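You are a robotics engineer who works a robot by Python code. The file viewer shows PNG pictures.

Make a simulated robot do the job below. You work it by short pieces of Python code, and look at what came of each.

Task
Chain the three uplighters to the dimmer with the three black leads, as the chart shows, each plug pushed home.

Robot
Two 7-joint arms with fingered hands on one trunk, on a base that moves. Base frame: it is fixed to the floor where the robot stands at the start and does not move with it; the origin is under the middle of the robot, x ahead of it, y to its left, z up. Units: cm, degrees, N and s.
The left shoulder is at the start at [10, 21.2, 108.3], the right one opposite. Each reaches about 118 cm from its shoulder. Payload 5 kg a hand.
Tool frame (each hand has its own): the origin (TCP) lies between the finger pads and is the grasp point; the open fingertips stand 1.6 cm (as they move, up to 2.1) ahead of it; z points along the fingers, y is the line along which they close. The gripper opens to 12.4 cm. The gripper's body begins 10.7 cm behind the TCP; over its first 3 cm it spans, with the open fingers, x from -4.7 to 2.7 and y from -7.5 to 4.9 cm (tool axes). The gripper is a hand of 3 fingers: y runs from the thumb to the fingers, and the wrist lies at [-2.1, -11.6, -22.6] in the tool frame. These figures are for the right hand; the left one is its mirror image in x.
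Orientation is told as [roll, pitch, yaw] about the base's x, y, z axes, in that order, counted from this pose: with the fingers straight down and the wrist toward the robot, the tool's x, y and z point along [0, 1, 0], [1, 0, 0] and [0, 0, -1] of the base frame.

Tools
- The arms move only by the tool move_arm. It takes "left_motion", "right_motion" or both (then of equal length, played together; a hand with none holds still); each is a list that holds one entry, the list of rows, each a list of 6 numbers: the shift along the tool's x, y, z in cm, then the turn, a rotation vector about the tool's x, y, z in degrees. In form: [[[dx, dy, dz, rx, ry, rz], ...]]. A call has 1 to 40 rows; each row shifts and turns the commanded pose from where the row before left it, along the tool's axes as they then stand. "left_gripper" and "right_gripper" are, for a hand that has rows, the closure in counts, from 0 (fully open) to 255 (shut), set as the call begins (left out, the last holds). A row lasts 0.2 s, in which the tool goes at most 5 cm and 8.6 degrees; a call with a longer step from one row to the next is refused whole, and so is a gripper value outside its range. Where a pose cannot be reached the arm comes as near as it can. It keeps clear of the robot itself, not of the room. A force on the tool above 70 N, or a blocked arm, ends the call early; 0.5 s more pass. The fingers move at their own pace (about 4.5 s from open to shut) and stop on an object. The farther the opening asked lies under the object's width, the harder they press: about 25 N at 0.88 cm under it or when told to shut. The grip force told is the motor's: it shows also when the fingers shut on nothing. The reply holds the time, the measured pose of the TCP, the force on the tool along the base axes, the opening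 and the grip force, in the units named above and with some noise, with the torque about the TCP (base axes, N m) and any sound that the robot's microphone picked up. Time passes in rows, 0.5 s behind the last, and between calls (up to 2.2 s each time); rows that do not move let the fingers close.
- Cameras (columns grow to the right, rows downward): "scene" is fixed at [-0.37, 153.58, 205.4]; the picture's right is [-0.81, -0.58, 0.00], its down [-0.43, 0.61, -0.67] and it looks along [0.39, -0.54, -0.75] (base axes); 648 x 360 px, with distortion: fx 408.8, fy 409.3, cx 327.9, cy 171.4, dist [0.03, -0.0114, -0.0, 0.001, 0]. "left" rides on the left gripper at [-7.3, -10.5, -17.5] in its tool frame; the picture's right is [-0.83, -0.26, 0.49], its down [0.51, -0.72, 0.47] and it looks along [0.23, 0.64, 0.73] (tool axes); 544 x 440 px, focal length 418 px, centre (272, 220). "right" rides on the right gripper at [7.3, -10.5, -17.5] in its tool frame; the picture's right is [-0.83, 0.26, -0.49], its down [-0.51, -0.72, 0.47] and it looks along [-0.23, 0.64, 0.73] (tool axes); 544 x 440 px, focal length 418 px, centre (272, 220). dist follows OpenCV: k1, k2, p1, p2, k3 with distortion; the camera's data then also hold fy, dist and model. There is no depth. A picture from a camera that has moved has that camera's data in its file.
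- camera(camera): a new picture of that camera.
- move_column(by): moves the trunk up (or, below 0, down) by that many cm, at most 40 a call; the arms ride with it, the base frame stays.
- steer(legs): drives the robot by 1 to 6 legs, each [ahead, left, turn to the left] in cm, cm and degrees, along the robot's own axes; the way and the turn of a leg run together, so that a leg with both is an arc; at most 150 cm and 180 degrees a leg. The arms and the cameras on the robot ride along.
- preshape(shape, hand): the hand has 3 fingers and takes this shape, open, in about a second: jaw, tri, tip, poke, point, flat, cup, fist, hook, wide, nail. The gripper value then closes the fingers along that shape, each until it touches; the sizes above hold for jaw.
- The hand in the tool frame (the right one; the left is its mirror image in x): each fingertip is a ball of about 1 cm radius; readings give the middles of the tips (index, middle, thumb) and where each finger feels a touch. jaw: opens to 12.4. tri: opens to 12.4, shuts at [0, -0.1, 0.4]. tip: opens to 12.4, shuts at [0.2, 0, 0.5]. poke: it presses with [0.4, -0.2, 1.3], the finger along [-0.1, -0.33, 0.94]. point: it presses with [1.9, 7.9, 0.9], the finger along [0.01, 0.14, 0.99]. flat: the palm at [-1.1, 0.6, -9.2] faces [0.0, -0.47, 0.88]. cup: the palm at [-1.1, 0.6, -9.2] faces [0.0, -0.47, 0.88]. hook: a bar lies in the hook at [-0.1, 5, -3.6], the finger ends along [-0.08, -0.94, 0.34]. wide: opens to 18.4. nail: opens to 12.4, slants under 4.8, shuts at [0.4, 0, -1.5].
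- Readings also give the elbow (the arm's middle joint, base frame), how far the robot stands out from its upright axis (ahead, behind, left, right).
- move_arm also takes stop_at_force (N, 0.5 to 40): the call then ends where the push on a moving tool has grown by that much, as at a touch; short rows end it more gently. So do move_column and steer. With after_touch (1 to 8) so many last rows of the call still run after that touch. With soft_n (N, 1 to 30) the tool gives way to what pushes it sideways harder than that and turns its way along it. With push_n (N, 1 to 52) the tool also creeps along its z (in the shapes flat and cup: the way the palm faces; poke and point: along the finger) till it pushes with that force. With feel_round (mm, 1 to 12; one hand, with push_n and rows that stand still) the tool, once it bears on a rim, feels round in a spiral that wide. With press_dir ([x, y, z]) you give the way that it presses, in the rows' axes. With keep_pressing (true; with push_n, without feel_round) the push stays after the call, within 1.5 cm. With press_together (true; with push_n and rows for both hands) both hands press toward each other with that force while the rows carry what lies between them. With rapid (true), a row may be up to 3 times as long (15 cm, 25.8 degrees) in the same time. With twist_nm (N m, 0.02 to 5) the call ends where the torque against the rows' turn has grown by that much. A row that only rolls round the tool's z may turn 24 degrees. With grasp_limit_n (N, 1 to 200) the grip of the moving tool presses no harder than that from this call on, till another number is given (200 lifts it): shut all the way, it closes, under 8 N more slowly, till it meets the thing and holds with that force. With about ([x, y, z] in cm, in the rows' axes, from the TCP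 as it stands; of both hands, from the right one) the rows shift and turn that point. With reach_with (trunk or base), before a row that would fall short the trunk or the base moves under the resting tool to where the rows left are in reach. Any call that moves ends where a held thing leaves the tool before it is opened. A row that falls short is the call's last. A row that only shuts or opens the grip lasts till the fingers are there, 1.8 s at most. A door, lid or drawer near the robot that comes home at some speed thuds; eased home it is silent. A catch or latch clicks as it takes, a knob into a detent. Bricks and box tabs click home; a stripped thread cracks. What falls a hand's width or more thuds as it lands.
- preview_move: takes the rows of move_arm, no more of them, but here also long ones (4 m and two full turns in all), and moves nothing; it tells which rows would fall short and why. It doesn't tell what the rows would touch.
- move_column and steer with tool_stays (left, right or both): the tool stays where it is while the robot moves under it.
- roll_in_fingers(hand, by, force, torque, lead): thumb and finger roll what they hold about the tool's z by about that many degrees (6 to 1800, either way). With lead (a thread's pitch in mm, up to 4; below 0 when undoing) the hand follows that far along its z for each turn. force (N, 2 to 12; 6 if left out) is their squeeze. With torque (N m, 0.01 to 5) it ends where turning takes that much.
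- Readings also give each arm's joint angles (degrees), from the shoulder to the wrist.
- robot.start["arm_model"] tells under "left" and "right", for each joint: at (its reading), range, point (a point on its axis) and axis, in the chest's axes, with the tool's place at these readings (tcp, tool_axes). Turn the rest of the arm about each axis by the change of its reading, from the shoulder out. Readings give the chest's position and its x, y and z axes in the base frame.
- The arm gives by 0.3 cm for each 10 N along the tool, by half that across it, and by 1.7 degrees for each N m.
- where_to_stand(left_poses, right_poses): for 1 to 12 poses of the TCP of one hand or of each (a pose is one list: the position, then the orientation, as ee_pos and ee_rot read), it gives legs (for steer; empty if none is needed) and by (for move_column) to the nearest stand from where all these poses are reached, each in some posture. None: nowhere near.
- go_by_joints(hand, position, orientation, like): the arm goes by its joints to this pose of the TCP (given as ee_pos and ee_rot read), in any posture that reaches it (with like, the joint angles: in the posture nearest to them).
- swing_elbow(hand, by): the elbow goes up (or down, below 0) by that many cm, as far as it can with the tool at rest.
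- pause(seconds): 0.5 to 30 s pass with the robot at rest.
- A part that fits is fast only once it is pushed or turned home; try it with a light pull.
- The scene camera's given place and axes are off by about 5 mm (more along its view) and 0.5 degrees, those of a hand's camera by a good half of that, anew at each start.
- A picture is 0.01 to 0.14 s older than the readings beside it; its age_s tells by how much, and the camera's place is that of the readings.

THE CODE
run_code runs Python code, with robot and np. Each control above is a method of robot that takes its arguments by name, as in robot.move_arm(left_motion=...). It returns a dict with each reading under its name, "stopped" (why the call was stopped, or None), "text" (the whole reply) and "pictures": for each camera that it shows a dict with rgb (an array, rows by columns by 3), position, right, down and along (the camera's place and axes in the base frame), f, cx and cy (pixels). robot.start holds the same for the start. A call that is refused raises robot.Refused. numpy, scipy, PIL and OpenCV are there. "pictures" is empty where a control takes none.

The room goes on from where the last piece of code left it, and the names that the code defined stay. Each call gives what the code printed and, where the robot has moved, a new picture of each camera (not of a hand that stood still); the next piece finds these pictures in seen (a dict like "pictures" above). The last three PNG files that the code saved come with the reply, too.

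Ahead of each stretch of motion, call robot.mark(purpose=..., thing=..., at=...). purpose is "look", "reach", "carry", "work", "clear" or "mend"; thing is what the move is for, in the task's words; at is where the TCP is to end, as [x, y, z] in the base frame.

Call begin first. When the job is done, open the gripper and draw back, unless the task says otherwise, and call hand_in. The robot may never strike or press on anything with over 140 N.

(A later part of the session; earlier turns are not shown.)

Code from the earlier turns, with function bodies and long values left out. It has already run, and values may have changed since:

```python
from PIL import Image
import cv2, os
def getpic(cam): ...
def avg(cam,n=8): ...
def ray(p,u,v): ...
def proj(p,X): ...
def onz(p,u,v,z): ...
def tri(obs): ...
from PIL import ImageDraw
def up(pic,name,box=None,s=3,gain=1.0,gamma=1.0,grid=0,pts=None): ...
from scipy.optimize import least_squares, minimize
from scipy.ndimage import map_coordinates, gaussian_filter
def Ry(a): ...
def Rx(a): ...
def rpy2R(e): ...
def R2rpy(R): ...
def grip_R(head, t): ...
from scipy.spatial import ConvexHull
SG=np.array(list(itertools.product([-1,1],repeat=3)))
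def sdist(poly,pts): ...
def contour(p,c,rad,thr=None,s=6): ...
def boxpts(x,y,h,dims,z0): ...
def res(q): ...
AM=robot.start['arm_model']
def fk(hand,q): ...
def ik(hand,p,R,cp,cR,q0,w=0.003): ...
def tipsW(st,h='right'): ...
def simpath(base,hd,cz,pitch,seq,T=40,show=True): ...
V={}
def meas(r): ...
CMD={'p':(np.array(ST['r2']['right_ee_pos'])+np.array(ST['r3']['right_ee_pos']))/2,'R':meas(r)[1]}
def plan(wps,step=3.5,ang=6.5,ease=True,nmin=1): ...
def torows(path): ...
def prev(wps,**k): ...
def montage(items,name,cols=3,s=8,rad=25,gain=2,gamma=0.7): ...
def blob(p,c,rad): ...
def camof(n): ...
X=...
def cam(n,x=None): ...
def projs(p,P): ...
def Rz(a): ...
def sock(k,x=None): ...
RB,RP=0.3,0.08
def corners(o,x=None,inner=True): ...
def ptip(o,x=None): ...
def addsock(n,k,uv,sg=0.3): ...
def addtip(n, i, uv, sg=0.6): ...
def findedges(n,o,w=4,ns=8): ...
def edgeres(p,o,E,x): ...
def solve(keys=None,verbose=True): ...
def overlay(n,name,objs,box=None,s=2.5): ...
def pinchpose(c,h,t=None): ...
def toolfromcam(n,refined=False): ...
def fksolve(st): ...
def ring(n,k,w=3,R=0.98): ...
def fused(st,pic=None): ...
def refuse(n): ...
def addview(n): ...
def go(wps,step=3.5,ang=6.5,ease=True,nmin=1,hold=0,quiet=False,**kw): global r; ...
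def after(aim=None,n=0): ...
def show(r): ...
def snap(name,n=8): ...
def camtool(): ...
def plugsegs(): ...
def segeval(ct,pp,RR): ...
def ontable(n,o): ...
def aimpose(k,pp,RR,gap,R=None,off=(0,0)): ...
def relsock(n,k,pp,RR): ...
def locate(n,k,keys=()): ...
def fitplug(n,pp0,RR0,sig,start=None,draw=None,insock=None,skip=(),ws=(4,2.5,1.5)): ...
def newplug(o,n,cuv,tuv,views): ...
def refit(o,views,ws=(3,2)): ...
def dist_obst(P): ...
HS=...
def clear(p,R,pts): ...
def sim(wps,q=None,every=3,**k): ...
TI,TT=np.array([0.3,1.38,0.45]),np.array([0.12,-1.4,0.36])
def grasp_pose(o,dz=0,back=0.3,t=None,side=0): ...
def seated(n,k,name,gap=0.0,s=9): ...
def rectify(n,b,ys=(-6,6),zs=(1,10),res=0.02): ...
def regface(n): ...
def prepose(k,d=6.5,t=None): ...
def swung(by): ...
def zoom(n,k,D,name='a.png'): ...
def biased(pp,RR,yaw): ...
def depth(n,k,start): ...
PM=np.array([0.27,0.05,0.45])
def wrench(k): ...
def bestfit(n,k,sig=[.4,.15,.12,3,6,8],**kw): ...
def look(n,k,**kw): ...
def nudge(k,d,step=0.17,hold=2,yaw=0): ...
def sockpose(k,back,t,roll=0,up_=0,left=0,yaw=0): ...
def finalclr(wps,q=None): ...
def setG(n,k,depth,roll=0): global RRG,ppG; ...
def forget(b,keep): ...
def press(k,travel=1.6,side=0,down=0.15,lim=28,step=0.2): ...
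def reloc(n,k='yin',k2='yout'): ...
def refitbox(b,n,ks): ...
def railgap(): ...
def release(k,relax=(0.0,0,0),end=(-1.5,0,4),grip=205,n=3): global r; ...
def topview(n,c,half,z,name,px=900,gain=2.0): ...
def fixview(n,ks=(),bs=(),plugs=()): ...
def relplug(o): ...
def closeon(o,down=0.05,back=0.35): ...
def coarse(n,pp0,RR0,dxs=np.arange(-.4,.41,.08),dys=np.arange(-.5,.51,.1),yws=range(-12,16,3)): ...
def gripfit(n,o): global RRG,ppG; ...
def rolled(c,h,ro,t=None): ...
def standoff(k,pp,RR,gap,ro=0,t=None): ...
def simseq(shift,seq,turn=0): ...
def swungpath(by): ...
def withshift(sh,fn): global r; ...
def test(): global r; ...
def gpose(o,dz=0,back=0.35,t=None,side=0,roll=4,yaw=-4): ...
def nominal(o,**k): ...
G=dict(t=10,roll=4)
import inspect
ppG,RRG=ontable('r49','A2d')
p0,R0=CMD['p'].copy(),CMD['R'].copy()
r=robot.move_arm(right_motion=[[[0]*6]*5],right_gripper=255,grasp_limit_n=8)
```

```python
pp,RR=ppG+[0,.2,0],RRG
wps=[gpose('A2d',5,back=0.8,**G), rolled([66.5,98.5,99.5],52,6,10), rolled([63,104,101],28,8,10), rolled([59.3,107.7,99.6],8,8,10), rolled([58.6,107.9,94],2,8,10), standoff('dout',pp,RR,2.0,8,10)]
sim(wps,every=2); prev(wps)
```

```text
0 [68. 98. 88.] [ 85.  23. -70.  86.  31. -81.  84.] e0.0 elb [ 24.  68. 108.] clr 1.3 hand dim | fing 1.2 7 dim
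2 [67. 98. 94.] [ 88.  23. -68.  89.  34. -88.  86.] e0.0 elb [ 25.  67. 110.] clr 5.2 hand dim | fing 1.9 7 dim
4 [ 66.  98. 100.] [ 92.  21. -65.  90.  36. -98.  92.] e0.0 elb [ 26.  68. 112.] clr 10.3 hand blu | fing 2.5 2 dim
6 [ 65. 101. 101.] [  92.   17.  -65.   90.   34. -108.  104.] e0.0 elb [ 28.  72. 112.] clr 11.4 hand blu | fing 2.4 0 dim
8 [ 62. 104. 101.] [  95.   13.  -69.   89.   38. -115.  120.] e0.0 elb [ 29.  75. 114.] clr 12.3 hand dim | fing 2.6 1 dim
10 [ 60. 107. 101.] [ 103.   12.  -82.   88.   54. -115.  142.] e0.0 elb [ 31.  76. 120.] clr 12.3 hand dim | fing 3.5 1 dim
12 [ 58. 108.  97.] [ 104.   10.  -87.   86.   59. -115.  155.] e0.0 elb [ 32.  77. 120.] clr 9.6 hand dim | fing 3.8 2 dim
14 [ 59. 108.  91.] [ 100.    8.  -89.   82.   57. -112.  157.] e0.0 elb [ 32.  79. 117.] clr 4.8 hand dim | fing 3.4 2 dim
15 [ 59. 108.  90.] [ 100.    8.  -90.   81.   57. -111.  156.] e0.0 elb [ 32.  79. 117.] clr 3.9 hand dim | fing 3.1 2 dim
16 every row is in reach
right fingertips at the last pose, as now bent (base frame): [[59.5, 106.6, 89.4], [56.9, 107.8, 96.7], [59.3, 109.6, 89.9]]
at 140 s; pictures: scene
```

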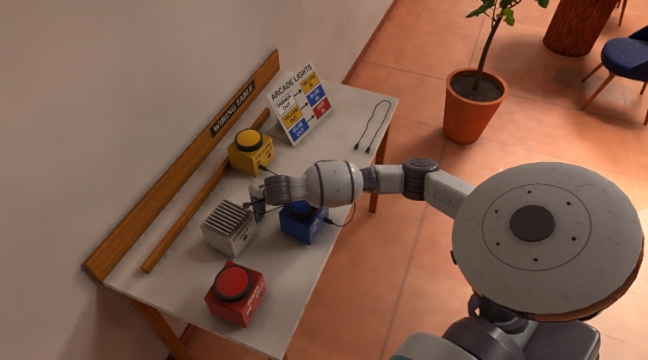

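```python
robot.mark(purpose='carry',thing='plug of the first black lead to the dimmer OUT',at=[float(x) for x in wps[-1][0]])
go(wps)
snap('r52'); up(V['r52'],'a.png',(150,240,330,390),6,2.5,0.7,10)
```

```text
stopped stopped in row 16 (right hand): the held thing left the tool; the commanded pose is now the measured one
t 143.9
right_ee_pos [59.21, 108.06, 90.18]
right_ee_rot [8.9, 6.8, -91.1]
right_ft_force [0.1, -0.7, -0.1]
right_wrist_torque [-0.06, 0.01, 0.0]
right_gripper_width 0.3
right_grasp_force 0.0
right_fingertips [[0.3, 1.36, 0.49], [-1.24, -0.5, -5.85], [-0.03, -1.06, 0.4]]
right_joint angles [103.8, 7.6, -95.1, 80.5, 62.2, -107.0, 158.0]
right_elbow [31.91, 78.92, 119.86]
chest position [-12.69, 110.41, 128.77]
stopped in row 16 (right hand) the held thing left the tool; the commanded pose is now the measured one
pos [ 59.14 108.23  90.09] meas-aim [0.07 0.02 0.08] [0.02 0.09 0.04] rows 16
at 144 s; pictures: scene, right, a.png
```

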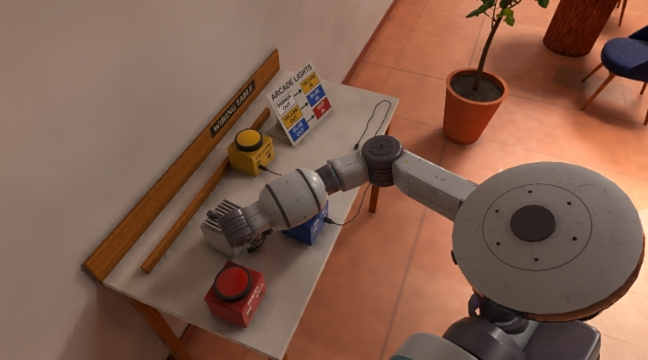

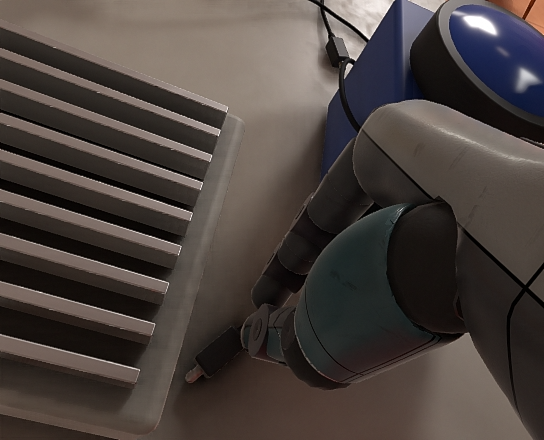

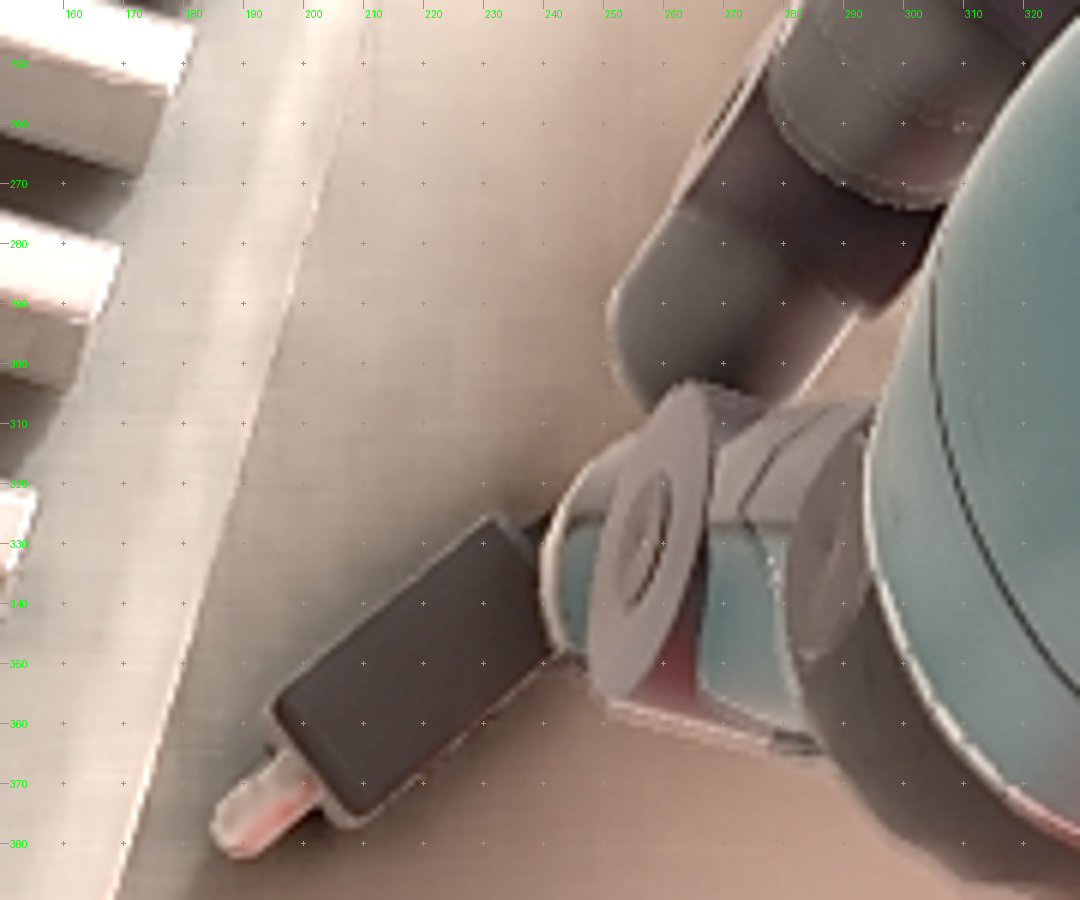

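```python
print(r['text'][-600:])
S=avg('scene',10); up(S,'a.png',(190,110,400,290),5,2.0,0.75,0)
up(V['r52'],'b.png',(260,0,460,160),5,2.5,0.7,10)
L=avg('left',6); up(L,'c.png',None,2,1.8,0.8,0)
```

```text
_fingertips: [[0.3, 1.36, 0.49], [-1.24, -0.5, -5.85], [-0.03, -1.06, 0.4]]
right_joint angles: [103.8, 7.6, -95.1, 80.5, 62.2, -107.0, 158.0]
right_elbow: [31.91, 78.92, 119.86]
right joints allow a turn about the tool's z of: [20.0, -360.0]
trunk travel left (down, up): [-47.1, 9.2]
robot x, y, heading: [-17.18, 111.1, -8.7]
stands out: [80.1, 26.0, 79.4, 31.6]
chest position: [-12.69, 110.41, 128.77]
chest axes: [[0.907, -0.1415, -0.3967], [0.1541, 0.9881, 0.0], [0.392, -0.0611, 0.9179]]
stopped in row 16 (right hand): the held thing left the tool; the commanded pose is now the measured one
at 144 s; pictures: a.png, b.png, c.png
```

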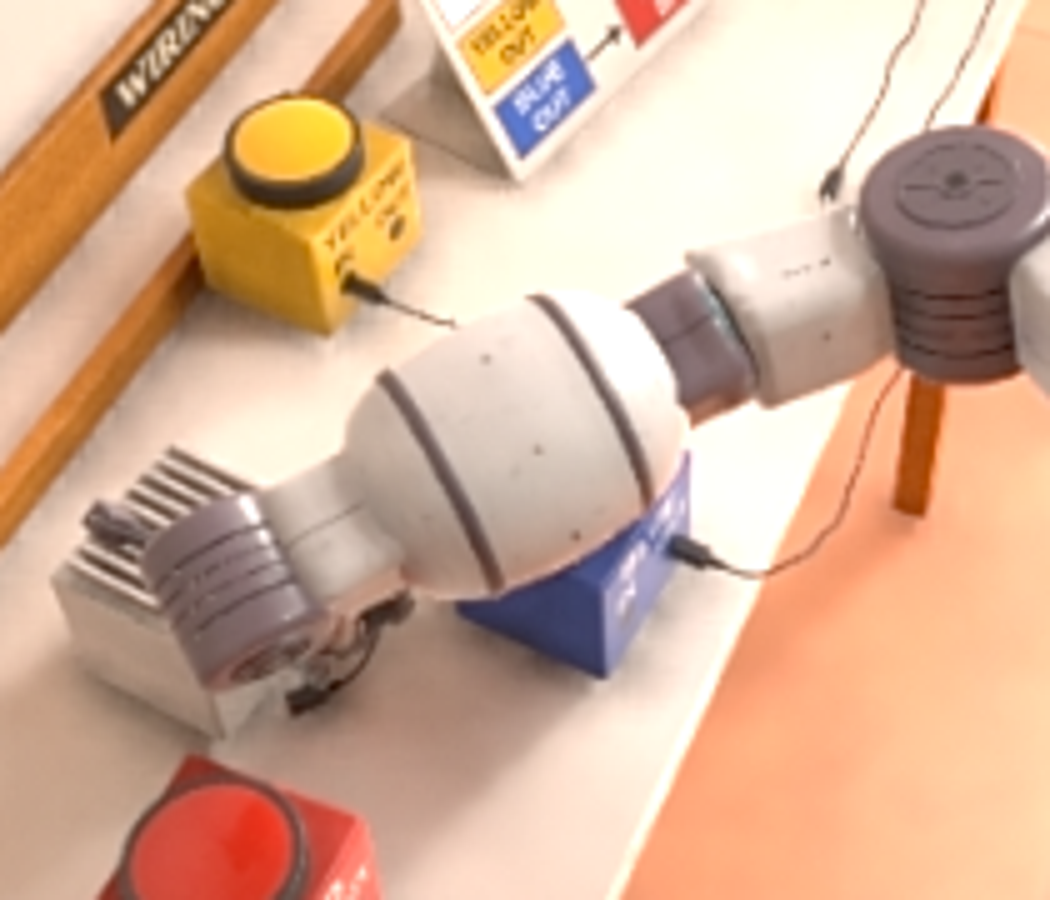

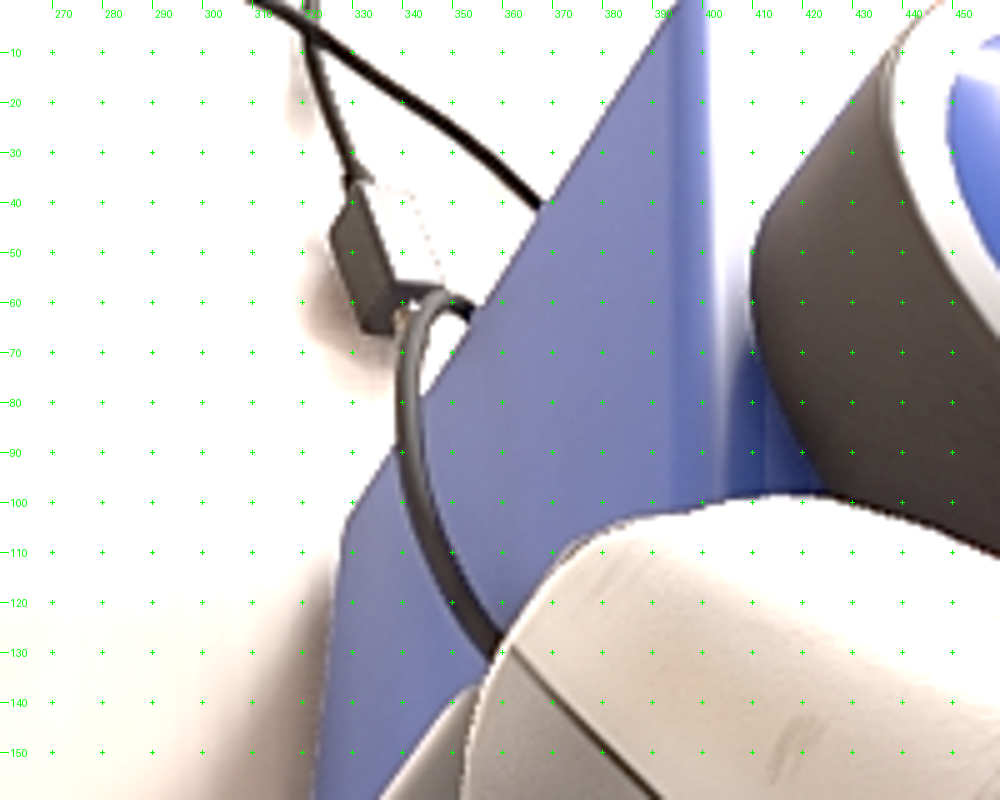

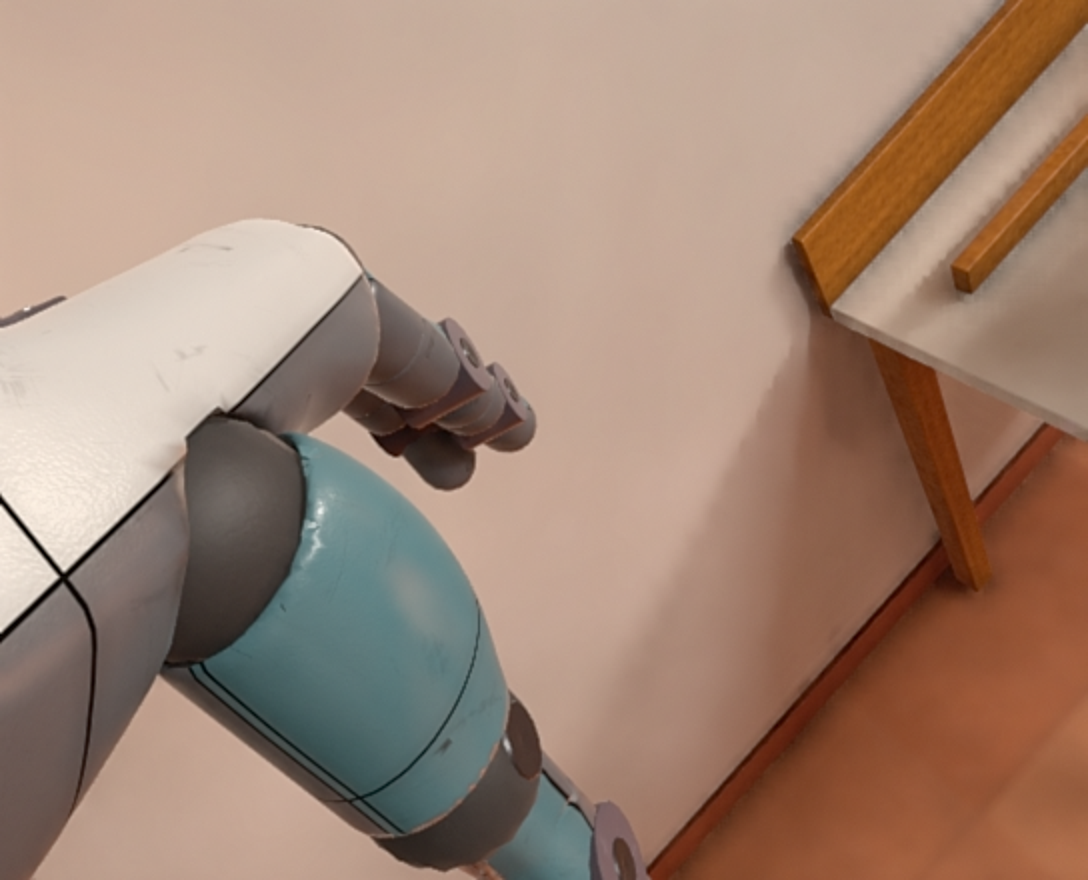

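```python
fixview('r53',bs=['dim','blu'])
overlay('r53','a.png',['dim','blu'],None,2)
up(V['r53'],'b.png',(160,290,280,400),8,2.5,0.7,10)
up(S,'c.png',(225,215,285,265),16,2.0,0.75,5)
```

```text
view [-0.05  0.03  0.01 -0.06 -0.08  0.01]
at 144 s; pictures: a.png, b.png, c.png
```

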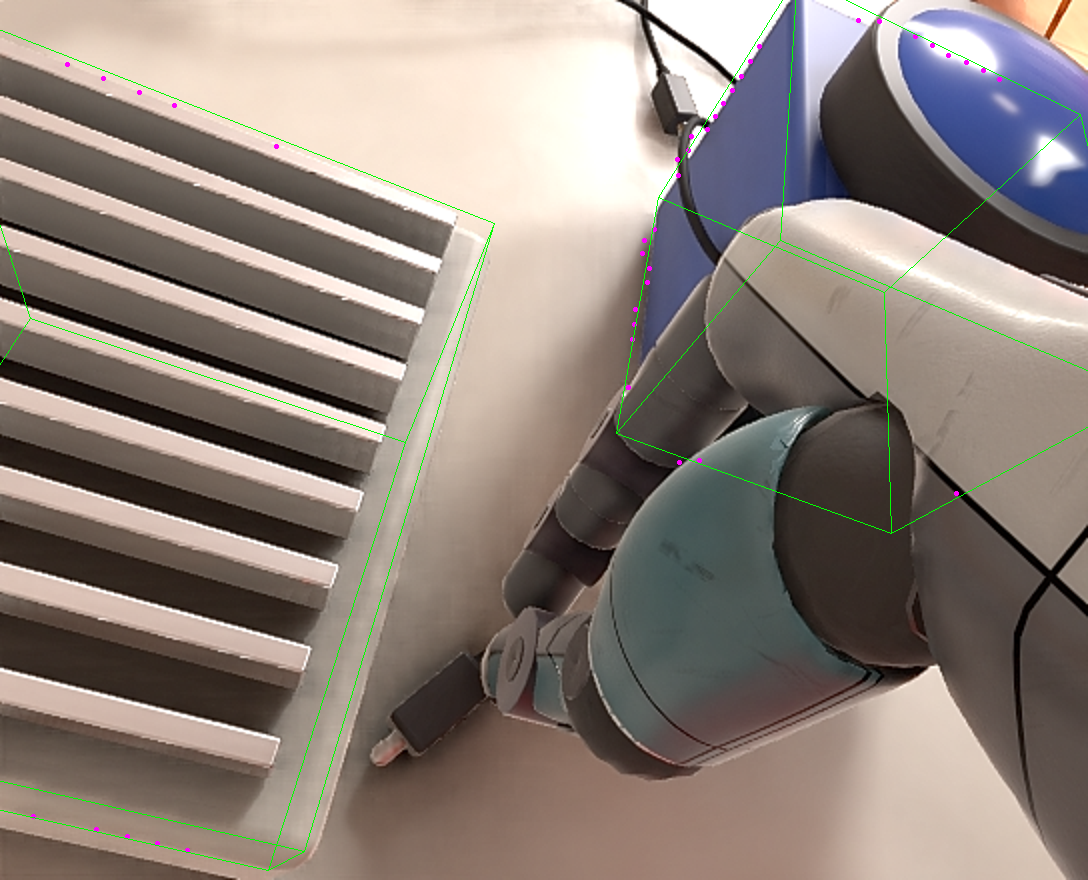

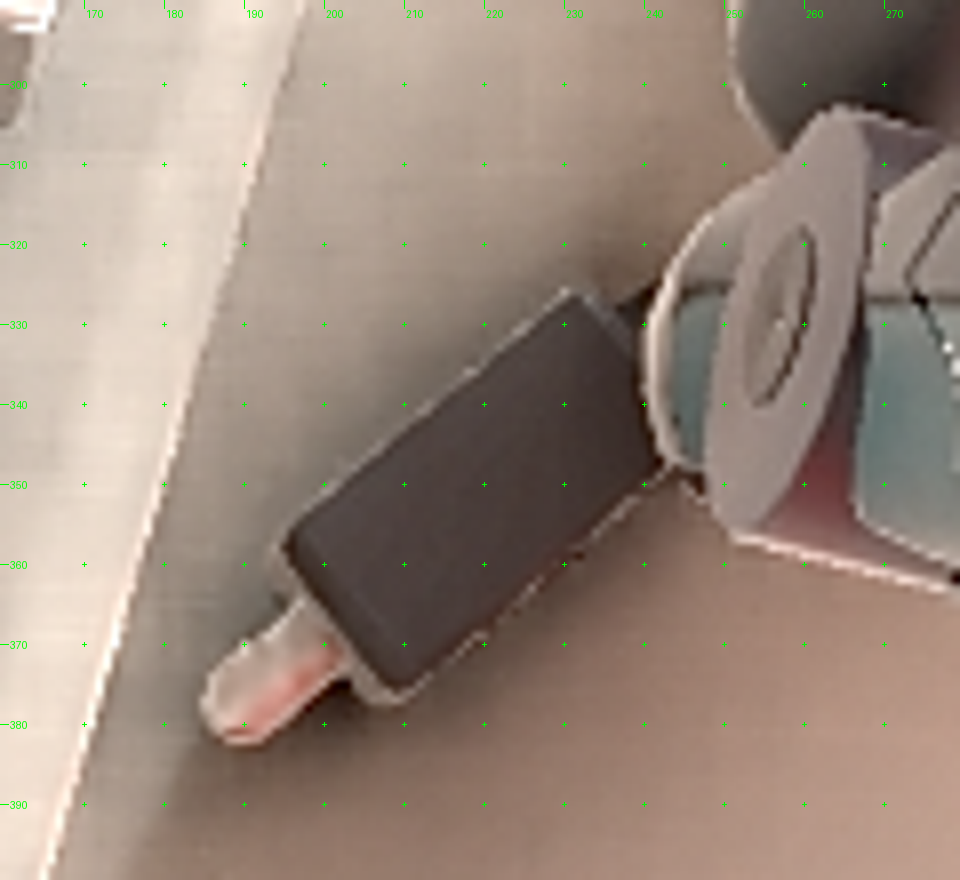

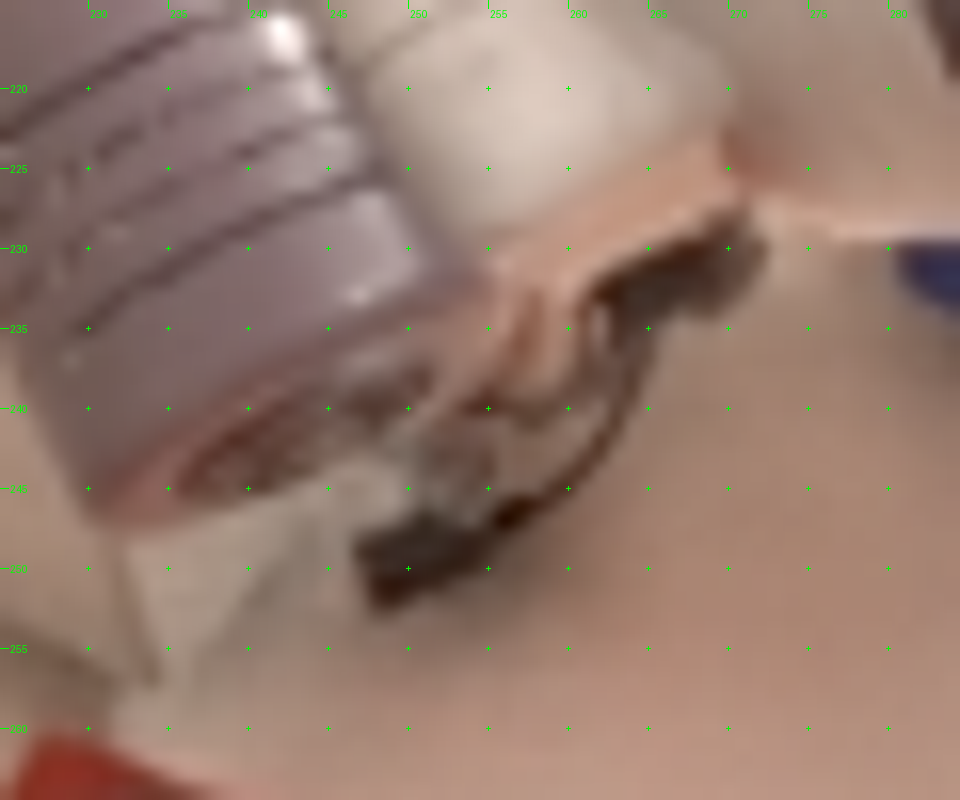

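```python
V['S2']=S
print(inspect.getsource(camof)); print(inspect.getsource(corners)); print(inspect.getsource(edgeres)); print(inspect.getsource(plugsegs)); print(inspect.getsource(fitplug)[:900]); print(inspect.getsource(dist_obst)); print(HS, TI, TT)
newplug('A2e','r53',(220,351),(188,378),['r53'])
overlay('r53','b.png',['A2e'],(160,290,280,400),8)
cs=dict(cam('S')); cs['rgb']=S['rgb']
up(cs,'c.png',(225,215,285,265),16,2.0,0.75,5,projs(cs,corners('A2e',inner=False)[0]))
for uv in [(257,246),(260,244),(262,242),(264,237)]: print(uv,onz(cs,*uv,85.3),onz(cs,*uv,88))
print(Rz(X['dim'][2]).T@(np.r_[X['A2e'][:2],85.67]-sock('dout')), sock('dout'))
```

```text
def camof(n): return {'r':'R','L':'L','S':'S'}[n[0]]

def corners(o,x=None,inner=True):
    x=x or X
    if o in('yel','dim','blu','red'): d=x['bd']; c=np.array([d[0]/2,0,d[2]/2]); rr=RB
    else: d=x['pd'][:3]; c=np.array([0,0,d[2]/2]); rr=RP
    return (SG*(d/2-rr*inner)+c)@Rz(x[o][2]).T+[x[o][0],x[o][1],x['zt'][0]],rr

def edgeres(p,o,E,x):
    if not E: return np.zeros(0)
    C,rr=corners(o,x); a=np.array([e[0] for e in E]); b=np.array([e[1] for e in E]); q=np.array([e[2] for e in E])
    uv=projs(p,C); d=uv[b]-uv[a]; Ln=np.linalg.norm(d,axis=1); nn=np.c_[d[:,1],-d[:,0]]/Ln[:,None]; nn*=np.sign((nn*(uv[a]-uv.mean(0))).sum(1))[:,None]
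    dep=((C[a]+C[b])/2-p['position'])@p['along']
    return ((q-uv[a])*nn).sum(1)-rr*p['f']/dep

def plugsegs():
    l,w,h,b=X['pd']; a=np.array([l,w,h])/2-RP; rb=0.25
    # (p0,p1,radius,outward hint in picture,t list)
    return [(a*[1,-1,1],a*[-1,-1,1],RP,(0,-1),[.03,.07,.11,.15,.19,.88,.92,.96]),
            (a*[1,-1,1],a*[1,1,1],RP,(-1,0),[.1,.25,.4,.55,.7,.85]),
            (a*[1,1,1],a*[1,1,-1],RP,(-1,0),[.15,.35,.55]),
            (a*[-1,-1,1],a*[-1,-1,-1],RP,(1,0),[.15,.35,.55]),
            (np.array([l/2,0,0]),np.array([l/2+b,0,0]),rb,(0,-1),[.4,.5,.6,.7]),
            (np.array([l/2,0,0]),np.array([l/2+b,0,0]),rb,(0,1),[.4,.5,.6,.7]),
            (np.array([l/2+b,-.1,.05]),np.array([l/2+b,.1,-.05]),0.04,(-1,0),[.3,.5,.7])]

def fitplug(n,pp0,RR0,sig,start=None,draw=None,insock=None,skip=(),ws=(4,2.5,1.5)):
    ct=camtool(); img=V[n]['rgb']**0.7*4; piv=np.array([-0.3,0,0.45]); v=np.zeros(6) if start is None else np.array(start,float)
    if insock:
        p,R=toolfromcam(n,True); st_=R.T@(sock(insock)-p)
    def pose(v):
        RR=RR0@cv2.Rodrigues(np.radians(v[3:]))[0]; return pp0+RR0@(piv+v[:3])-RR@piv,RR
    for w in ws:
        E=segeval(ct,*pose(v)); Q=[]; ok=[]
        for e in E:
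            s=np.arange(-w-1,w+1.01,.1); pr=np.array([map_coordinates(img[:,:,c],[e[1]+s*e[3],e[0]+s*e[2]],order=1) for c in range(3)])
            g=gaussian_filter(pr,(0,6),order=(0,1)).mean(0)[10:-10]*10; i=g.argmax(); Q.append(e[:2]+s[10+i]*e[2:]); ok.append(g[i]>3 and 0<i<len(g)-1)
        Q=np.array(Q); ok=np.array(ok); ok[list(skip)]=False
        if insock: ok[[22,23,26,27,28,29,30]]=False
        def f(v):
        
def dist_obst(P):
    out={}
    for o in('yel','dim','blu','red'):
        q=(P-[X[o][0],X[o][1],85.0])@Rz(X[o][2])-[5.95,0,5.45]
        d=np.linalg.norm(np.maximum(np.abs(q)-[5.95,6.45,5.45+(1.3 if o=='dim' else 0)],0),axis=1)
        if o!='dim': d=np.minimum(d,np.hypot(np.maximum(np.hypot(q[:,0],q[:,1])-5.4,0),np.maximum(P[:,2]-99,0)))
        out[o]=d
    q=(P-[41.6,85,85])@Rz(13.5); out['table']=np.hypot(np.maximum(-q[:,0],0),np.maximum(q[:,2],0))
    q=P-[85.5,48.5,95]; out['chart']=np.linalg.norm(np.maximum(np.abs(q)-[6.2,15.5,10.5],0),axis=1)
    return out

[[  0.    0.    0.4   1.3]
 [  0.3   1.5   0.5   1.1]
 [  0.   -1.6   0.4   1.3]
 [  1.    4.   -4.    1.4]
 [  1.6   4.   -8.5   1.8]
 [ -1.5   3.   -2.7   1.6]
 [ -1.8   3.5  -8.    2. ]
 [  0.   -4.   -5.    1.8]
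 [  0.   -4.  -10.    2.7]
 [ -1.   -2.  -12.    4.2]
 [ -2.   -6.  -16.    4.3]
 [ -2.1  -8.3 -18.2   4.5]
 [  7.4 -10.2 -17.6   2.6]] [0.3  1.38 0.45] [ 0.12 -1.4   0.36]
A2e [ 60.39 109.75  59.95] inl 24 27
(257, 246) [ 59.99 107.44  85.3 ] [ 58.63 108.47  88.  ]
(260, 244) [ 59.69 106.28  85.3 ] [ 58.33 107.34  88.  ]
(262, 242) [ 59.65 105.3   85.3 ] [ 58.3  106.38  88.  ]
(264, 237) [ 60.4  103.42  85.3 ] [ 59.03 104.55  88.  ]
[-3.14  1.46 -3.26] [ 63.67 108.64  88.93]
at 144 s; pictures: b.png, c.png
```

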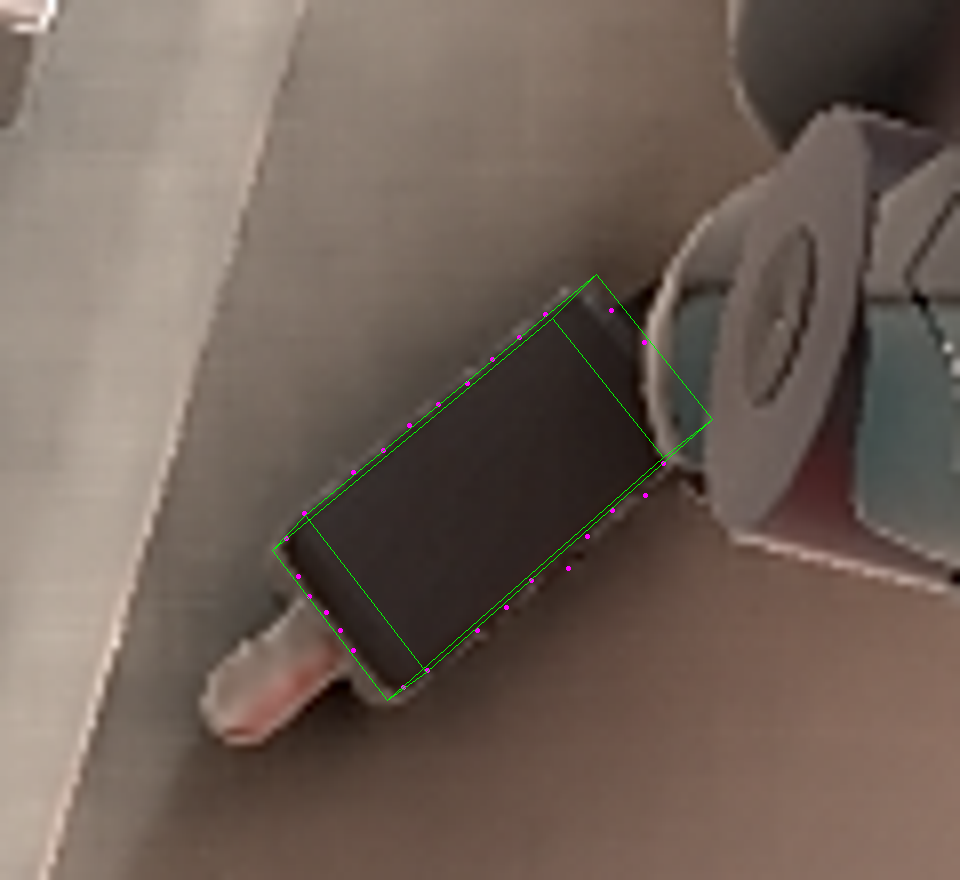

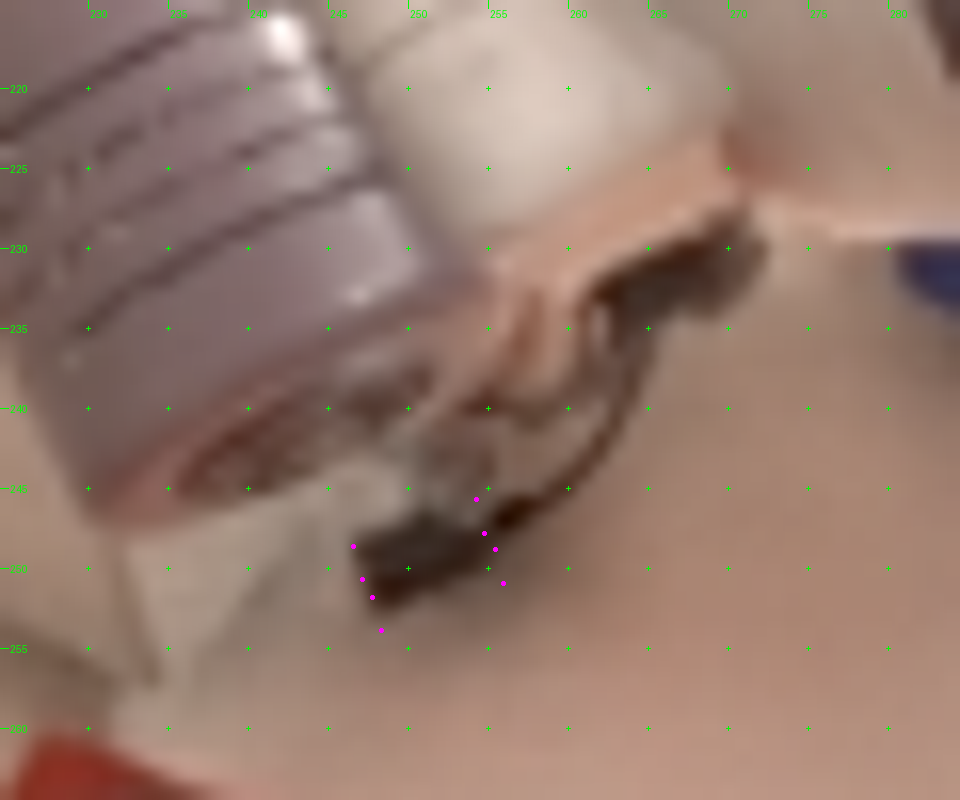

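```python
def pose6(v):
    R=Rz(v[2])@Ry(v[3])@Rx(v[4]); C=(SG*X['pd'][:3]/2)@R.T
    return np.array([v[0],v[1],X['zt'][0]-C[:,2].min()]),R
def mask(p,v,box,ss=6,parts='b'):
    c,R=pose6(v); W,H=box[2]-box[0],box[3]-box[1]; out=[]
    d=X['pd'][:3]/2; u=np.array([[a,b,e] for a in(-1,0,1) for b in(-1,0,1) for e in(-1,0,1) if (a,b,e)!=(0,0,0)],float); u/=np.linalg.norm(u,axis=1)[:,None]
    body=((SG*(d-RP))[:,None]+RP*u[None]).reshape(-1,3); th=np.linspace(0,2*np.pi,16)
    cyl=lambda x0,x1,r0,r1: np.r_[np.c_[0*th+x0,r0*np.cos(th),r0*np.sin(th)],np.c_[0*th+x1,r1*np.cos(th),r1*np.sin(th)]]
    for P in (body,cyl(d[0],d[0]+.93,.25,.25),cyl(-d[0],-d[0]-1.4,.36,.26)):
        uv=(projs(p,P@R.T+c)-box[:2]+.5)*ss-.5; m=np.zeros((H*ss,W*ss),np.uint8)
        cv2.fillConvexPoly(m,np.round(uv[ConvexHull(uv).vertices]*16).astype(np.int32),255,cv2.LINE_8,4); out.append(cv2.resize(m.astype(float)/255,(W,H),interpolation=cv2.INTER_AREA))
    return out
def outline(p,v,box,name,s,gain=2.5):
    up(p,name,box,s,gain,0.7,0); im=Image.open(name); dr=ImageDraw.Draw(im); c,R=pose6(v); d=X['pd'][:3]/2
    uv=(projs(p,(SG*d)@R.T+c)-box[:2]+.5)*s
    for i in range(8):
        for j in range(i):
            if np.abs(SG[i]-SG[j]).sum()==2: dr.line([*uv[i],*uv[j]],fill=(0,255,0) if SG[i][2]+SG[j][2]==2 else (0,120,255))
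    ax=(projs(p,np.array([[d[0]+.93,0,0],[d[0],0,0],[-d[0],0,0],[-d[0]-1.5,0,0]])@R.T+c)-box[:2]+.5)*s; dr.line([*ax[0],*ax[1]],fill=(255,0,255)); dr.line([*ax[2],*ax[3]],fill=(255,0,255)); im.save(name)
ph=cam('r53'); print(ph['position'])
ims=[]
for pit in (8,14,20):
    def f(w):
        c,R=pose6([w[0],w[1],w[2],pit,0]); d=X['pd'][:3]/2-.04
        return (projs(ph,np.array([[-1,-1,1],[1,-1,1],[1,1,1]])*d@R.T+c)-[[231,325.6],[194.2,357.6],[209.7,376.2]]).ravel()
    s=least_squares(f,X['A2e']); v=[*s.x,pit,0]; print(pit,s.x,s.fun)
    outline(ph,v,np.array([175,315,255,390]),'t.png',5); a=Image.open('t.png').copy(); outline(cs,v,np.array([242,236,267,258]),'t.png',16,2); b=Image.open('t.png').copy(); ims.append((a,b))
W=Image.new('RGB',(1200,730))
for i,(a,b) in enumerate(ims): W.paste(a,(400*i,0)); W.paste(b,(400*i,376))
W.save('a.png')
import os; os.remove('t.png')
```

```text
[ 63.84 115.89 109.55]
8 [ 60.5  109.9   61.58] [-0.28  0.28  0.52  0.15 -0.28 -0.39]
14 [ 60.49 109.87  61.63] [ 0.01 -0.11  0.39  0.34 -0.4  -0.22]
20 [ 60.47 109.85  61.57] [ 0.07 -0.2   0.38  0.39 -0.45 -0.19]
at 144 s; pictures: a.png
```

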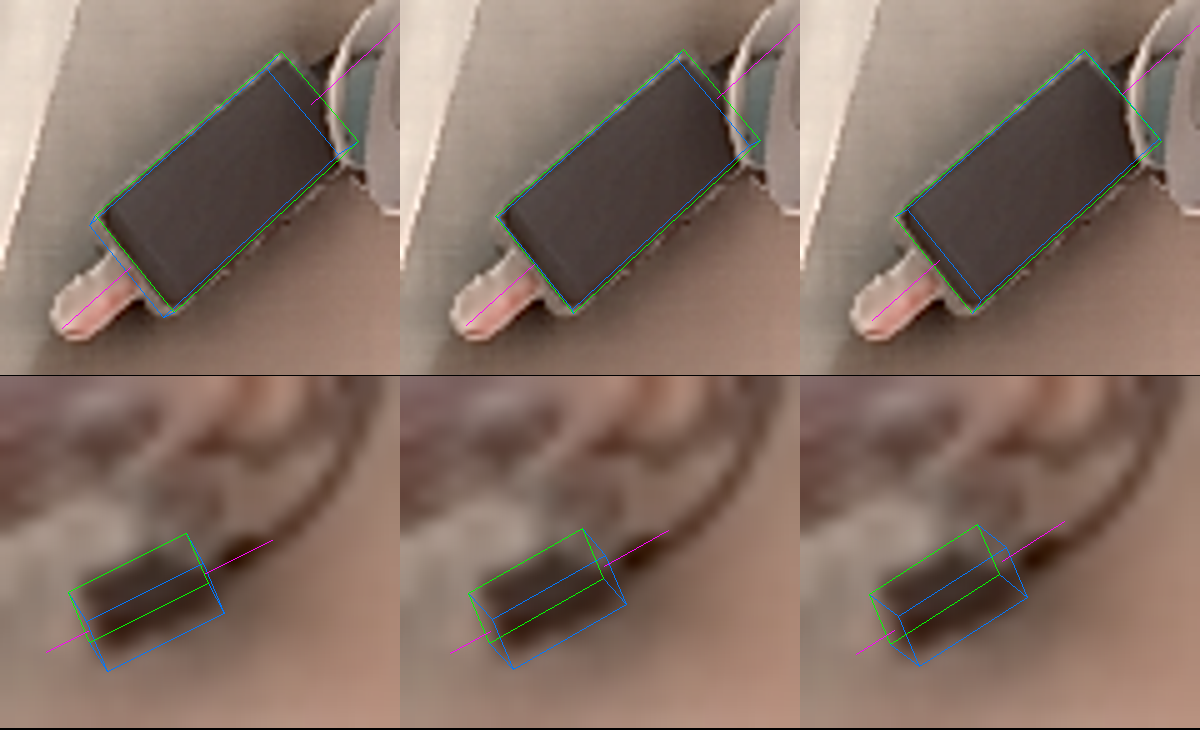

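```python
X['A2e']=np.array([60.5,109.89,61.6])
for uv,w in [((358,128),6),((345,100),5),((341,75),4.3),((353,62),3.8),((350,27),2.9),((325,22),2.8)]:
    P=onz(ph,*uv,85.2); d=(P-ph['position'])@ph['along']; print(uv,'table',P,d,'by width',ph['position']+(P-ph['position'])*(0.27*418/w)/d)
G=dict(t=27,roll=3,yaw=-15,back=0.5)
print(AM['right']['range'])
for by in (0,-8,-14):
    q=swung(by) if by else None; print('swing',by,q)
    q=sim([gpose('A2e',2.2,**G),gpose('A2e',0.1,**G)],q=q,every=4)
    sv=dict(CMD); CMD['p'],CMD['R']=gpose('A2e',0.1,**G)
    q=sim([sockpose('dout',4.5,37,3,up_=.5,yaw=-10),sockpose('dout',2.3,37,3,up_=.5,yaw=-10)],q=q,every=40); CMD.update(sv)
```

```text
(358, 128) table [55.53 87.55 85.2 ] 36.64636938023274 by width [ 59.58 101.35  97.05]
(345, 100) table [57.36 84.97 85.2 ] 37.804494488120206 by width [59.97 97.43 95.01]
(341, 75) table [58.41 82.01 85.2 ] 39.271191026384024 by width [60.21 93.25 93.28]
(353, 62) table [57.65 79.35 85.2 ] 40.811028319064214 by width [59.33 89.3  91.83]
(350, 27) table [59.01 74.23 85.2 ] 43.40741984021432 by width [59.51 78.54 87.72]
(325, 22) table [61.63 75.54 85.2 ] 42.35792332598367 by width [61.74 77.49 86.38]
[[-66.0, 170.0], [-23.0, 147.0], [-147.0, 147.0], [2.0, 144.0], [-164.0, 164.0], [-115.0, 115.0], [-172.0, 172.0]]
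swing 0 None
0 [ 59. 108.  90.] [ 104.    8.  -95.   82.   61. -106.  157.] e0.0 elb [ 32.  79. 120.] clr 4.0 hand dim | fing 3.0 2 dim
4 [ 60. 109.  90.] [ 106.   14. -100.   93.   50.  -93.  149.] e0.0 elb [ 31.  74. 121.] clr 5.2 hand dim | fing 1.5 3 dim
8 [ 60. 109.  88.] [ 106.   20. -105.  100.   37.  -78.  142.] e0.0 elb [ 29.  69. 121.] clr 4.3 hand blu | fing 0.4 3 dim
9 [ 60. 109.  87.] [ 105.   19. -106.   99.   36.  -77.  142.] e0.0 elb [ 29.  70. 120.] clr 3.9 hand blu | fing 0.4 3 dim
0 [ 60. 109.  87.] [ 105.   19. -105.   99.   35.  -79.  144.] e0.0 elb [ 29.  70. 120.] clr 4.1 hand blu | fing 0.8 3 dim
10 [ 61. 108.  90.] [  90.    7.  -87.   86.   27. -115.  172.] e0.5 elb [ 29.  80. 109.] clr 0.5 hand red | fing 0.9 2 dim
swing -8 [  94.7     7.43  -82.5    80.51   49.27 -115.    152.14]
0 [ 59. 108.  90.] [  95.    8.  -83.   82.   49. -114.  151.] e0.0 elb [ 30.  79. 113.] clr 4.0 hand dim | fing 3.0 2 dim
4 [ 60. 109.  90.] [  96.   15.  -88.   93.   40. -100.  142.] e0.0 elb [ 29.  74. 114.] clr 5.2 hand dim | fing 1.5 3 dim
8 [ 60. 109.  88.] [ 96.  21. -93. 100.  30. -83. 133.] e0.0 elb [ 27.  69. 114.] clr 4.3 hand blu | fing 0.4 3 dim
9 [ 60. 109.  87.] [ 95.  21. -94.  99.  29. -82. 134.] e0.0 elb [ 27.  69. 113.] clr 3.9 hand blu | fing 0.4 3 dim
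0 [ 60. 109.  87.] [ 95.  21. -94.  99.  29. -84. 136.] e0.0 elb [ 27.  69. 113.] clr 4.1 hand blu | fing 0.8 3 dim
10 [ 61. 108.  90.] [  90.    7.  -87.   86.   27. -115.  172.] e0.5 elb [ 29.  80. 109.] clr 0.5 hand red | fing 0.9 2 dim
swing -14 [  94.44    7.47  -82.2    80.56   48.9  -115.    151.96]
0 [ 59. 108.  90.] [  95.    8.  -83.   82.   48. -114.  151.] e0.0 elb [ 30.  79. 113.] clr 4.0 hand dim | fing 3.0 2 dim
4 [ 60. 109.  90.] [  96.   15.  -88.   93.   40. -100.  141.] e0.0 elb [ 29.  74. 114.] clr 5.2 hand dim | fing 1.5 3 dim
8 [ 60. 109.  88.] [ 96.  21. -93. 100.  30. -83. 133.] e0.0 elb [ 27.  69. 114.] clr 4.3 hand blu | fing 0.4 3 dim
9 [ 60. 109.  87.] [ 95.  21. -93.  99.  29. -83. 133.] e0.0 elb [ 27.  69. 113.] clr 3.9 hand blu | fing 0.4 3 dim
0 [ 60. 109.  87.] [ 95.  21. -93.  99.  29. -84. 135.] e0.0 elb [ 27.  69. 113.] clr 4.1 hand blu | fing 0.8 3 dim
10 [ 61. 108.  90.] [  90.    7.  -87.   86.   27. -115.  172.] e0.5 elb [ 29.  80. 109.] clr 0.5 hand red | fing 0.9 2 dim
at 144 s; pictures: none, as the robot has not moved
```

```python
def cordw(p,u,v,du,dv):
    n=np.array([-dv,du],float); n/=np.linalg.norm(n); s=np.arange(-7,7.01,.1); t=np.array([du,dv])/np.hypot(du,dv)
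    pr=np.mean([map_coordinates(p['rgb'][:,:,2],[v+s*n[1]+k*t[1],u+s*n[0]+k*t[0]],order=1) for k in(-1,0,1)],0); g=gaussian_filter(pr,3,order=1)
    a,b=s[g.argmin()],s[g.argmax()]; return b-a,np.array([u,v])+n*(a+b)/2
for u,v,du,dv in [(355,122,1,1.7),(350,112,1,2),(345,100,1,3),(341.5,85,0.1,1),(341,72,-.1,1),(362,36,1.1,1),(350,26,1.3,1),(335,15,1.5,1),(325,22,1,3)]:
    w,c=cordw(ph,u,v,du,dv); P=onz(ph,*c,85.2); d=(P-ph['position'])@ph['along']
    print(c,'w %.1f'%w,[ (ph['position']+(P-ph['position'])*(D_*418/w)/d).round(1) for D_ in(.28,.32)])
up(V['r53'],'a.png',(290,90,420,240),7,4,0.6,10)
S3=avg('scene',24); cs['rgb']=S3['rgb']
tips=CMD['p']+np.r_[np.array(r['right_fingertips']),HS[3:7,:3]]@CMD['R'].T; print(tips)
up(cs,'b.png',(235,210,290,260),18,2.4,0.7,0,projs(cs,tips))
```

```text
[353.62 122.81] w 6.0 [array([ 59.7, 100.7,  96.6]), array([59.1, 98.5, 94.8])]
[348.21 112.89] w 5.8 [array([60. , 99.8, 96.3]), array([59.4, 97.5, 94.4])]
[343.58 100.47] w 6.0 [array([ 60.5, 100. ,  97. ]), array([60.1, 97.7, 95.2])]
[341.4   85.01] w 5.8 [array([60.8, 98.9, 96.8]), array([60.4, 96.4, 95. ])]
[345.93  72.49] w -3.1 [array([ 69.4, 148.8, 132.7]), array([ 70.2, 153.5, 136. ])]
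[362.07  35.93] w 3.6 [array([59.1, 85. , 91.3]), array([58.4, 80.6, 88.7])]
[350.12  25.84] w 3.6 [array([60.3, 84.6, 91.4]), array([59.7, 80.1, 88.8])]
[334.75  15.37] w 3.7 [array([61.7, 85.2, 91.8]), array([61.4, 80.8, 89.3])]
[325.62  21.79] w 3.7 [array([62.2, 85.7, 91.4]), array([61.9, 81.4, 88.8])]
[[ 59.53 106.98  89.49]
 [ 57.03 108.15  95.69]
 [ 59.23 109.38  89.81]
 [ 59.45 103.81  93.68]
 [ 59.32 103.27  98.19]
 [ 57.21 105.05  92.14]
 [ 56.06 103.96  97.23]]
at 144 s; pictures: a.png, b.png
```

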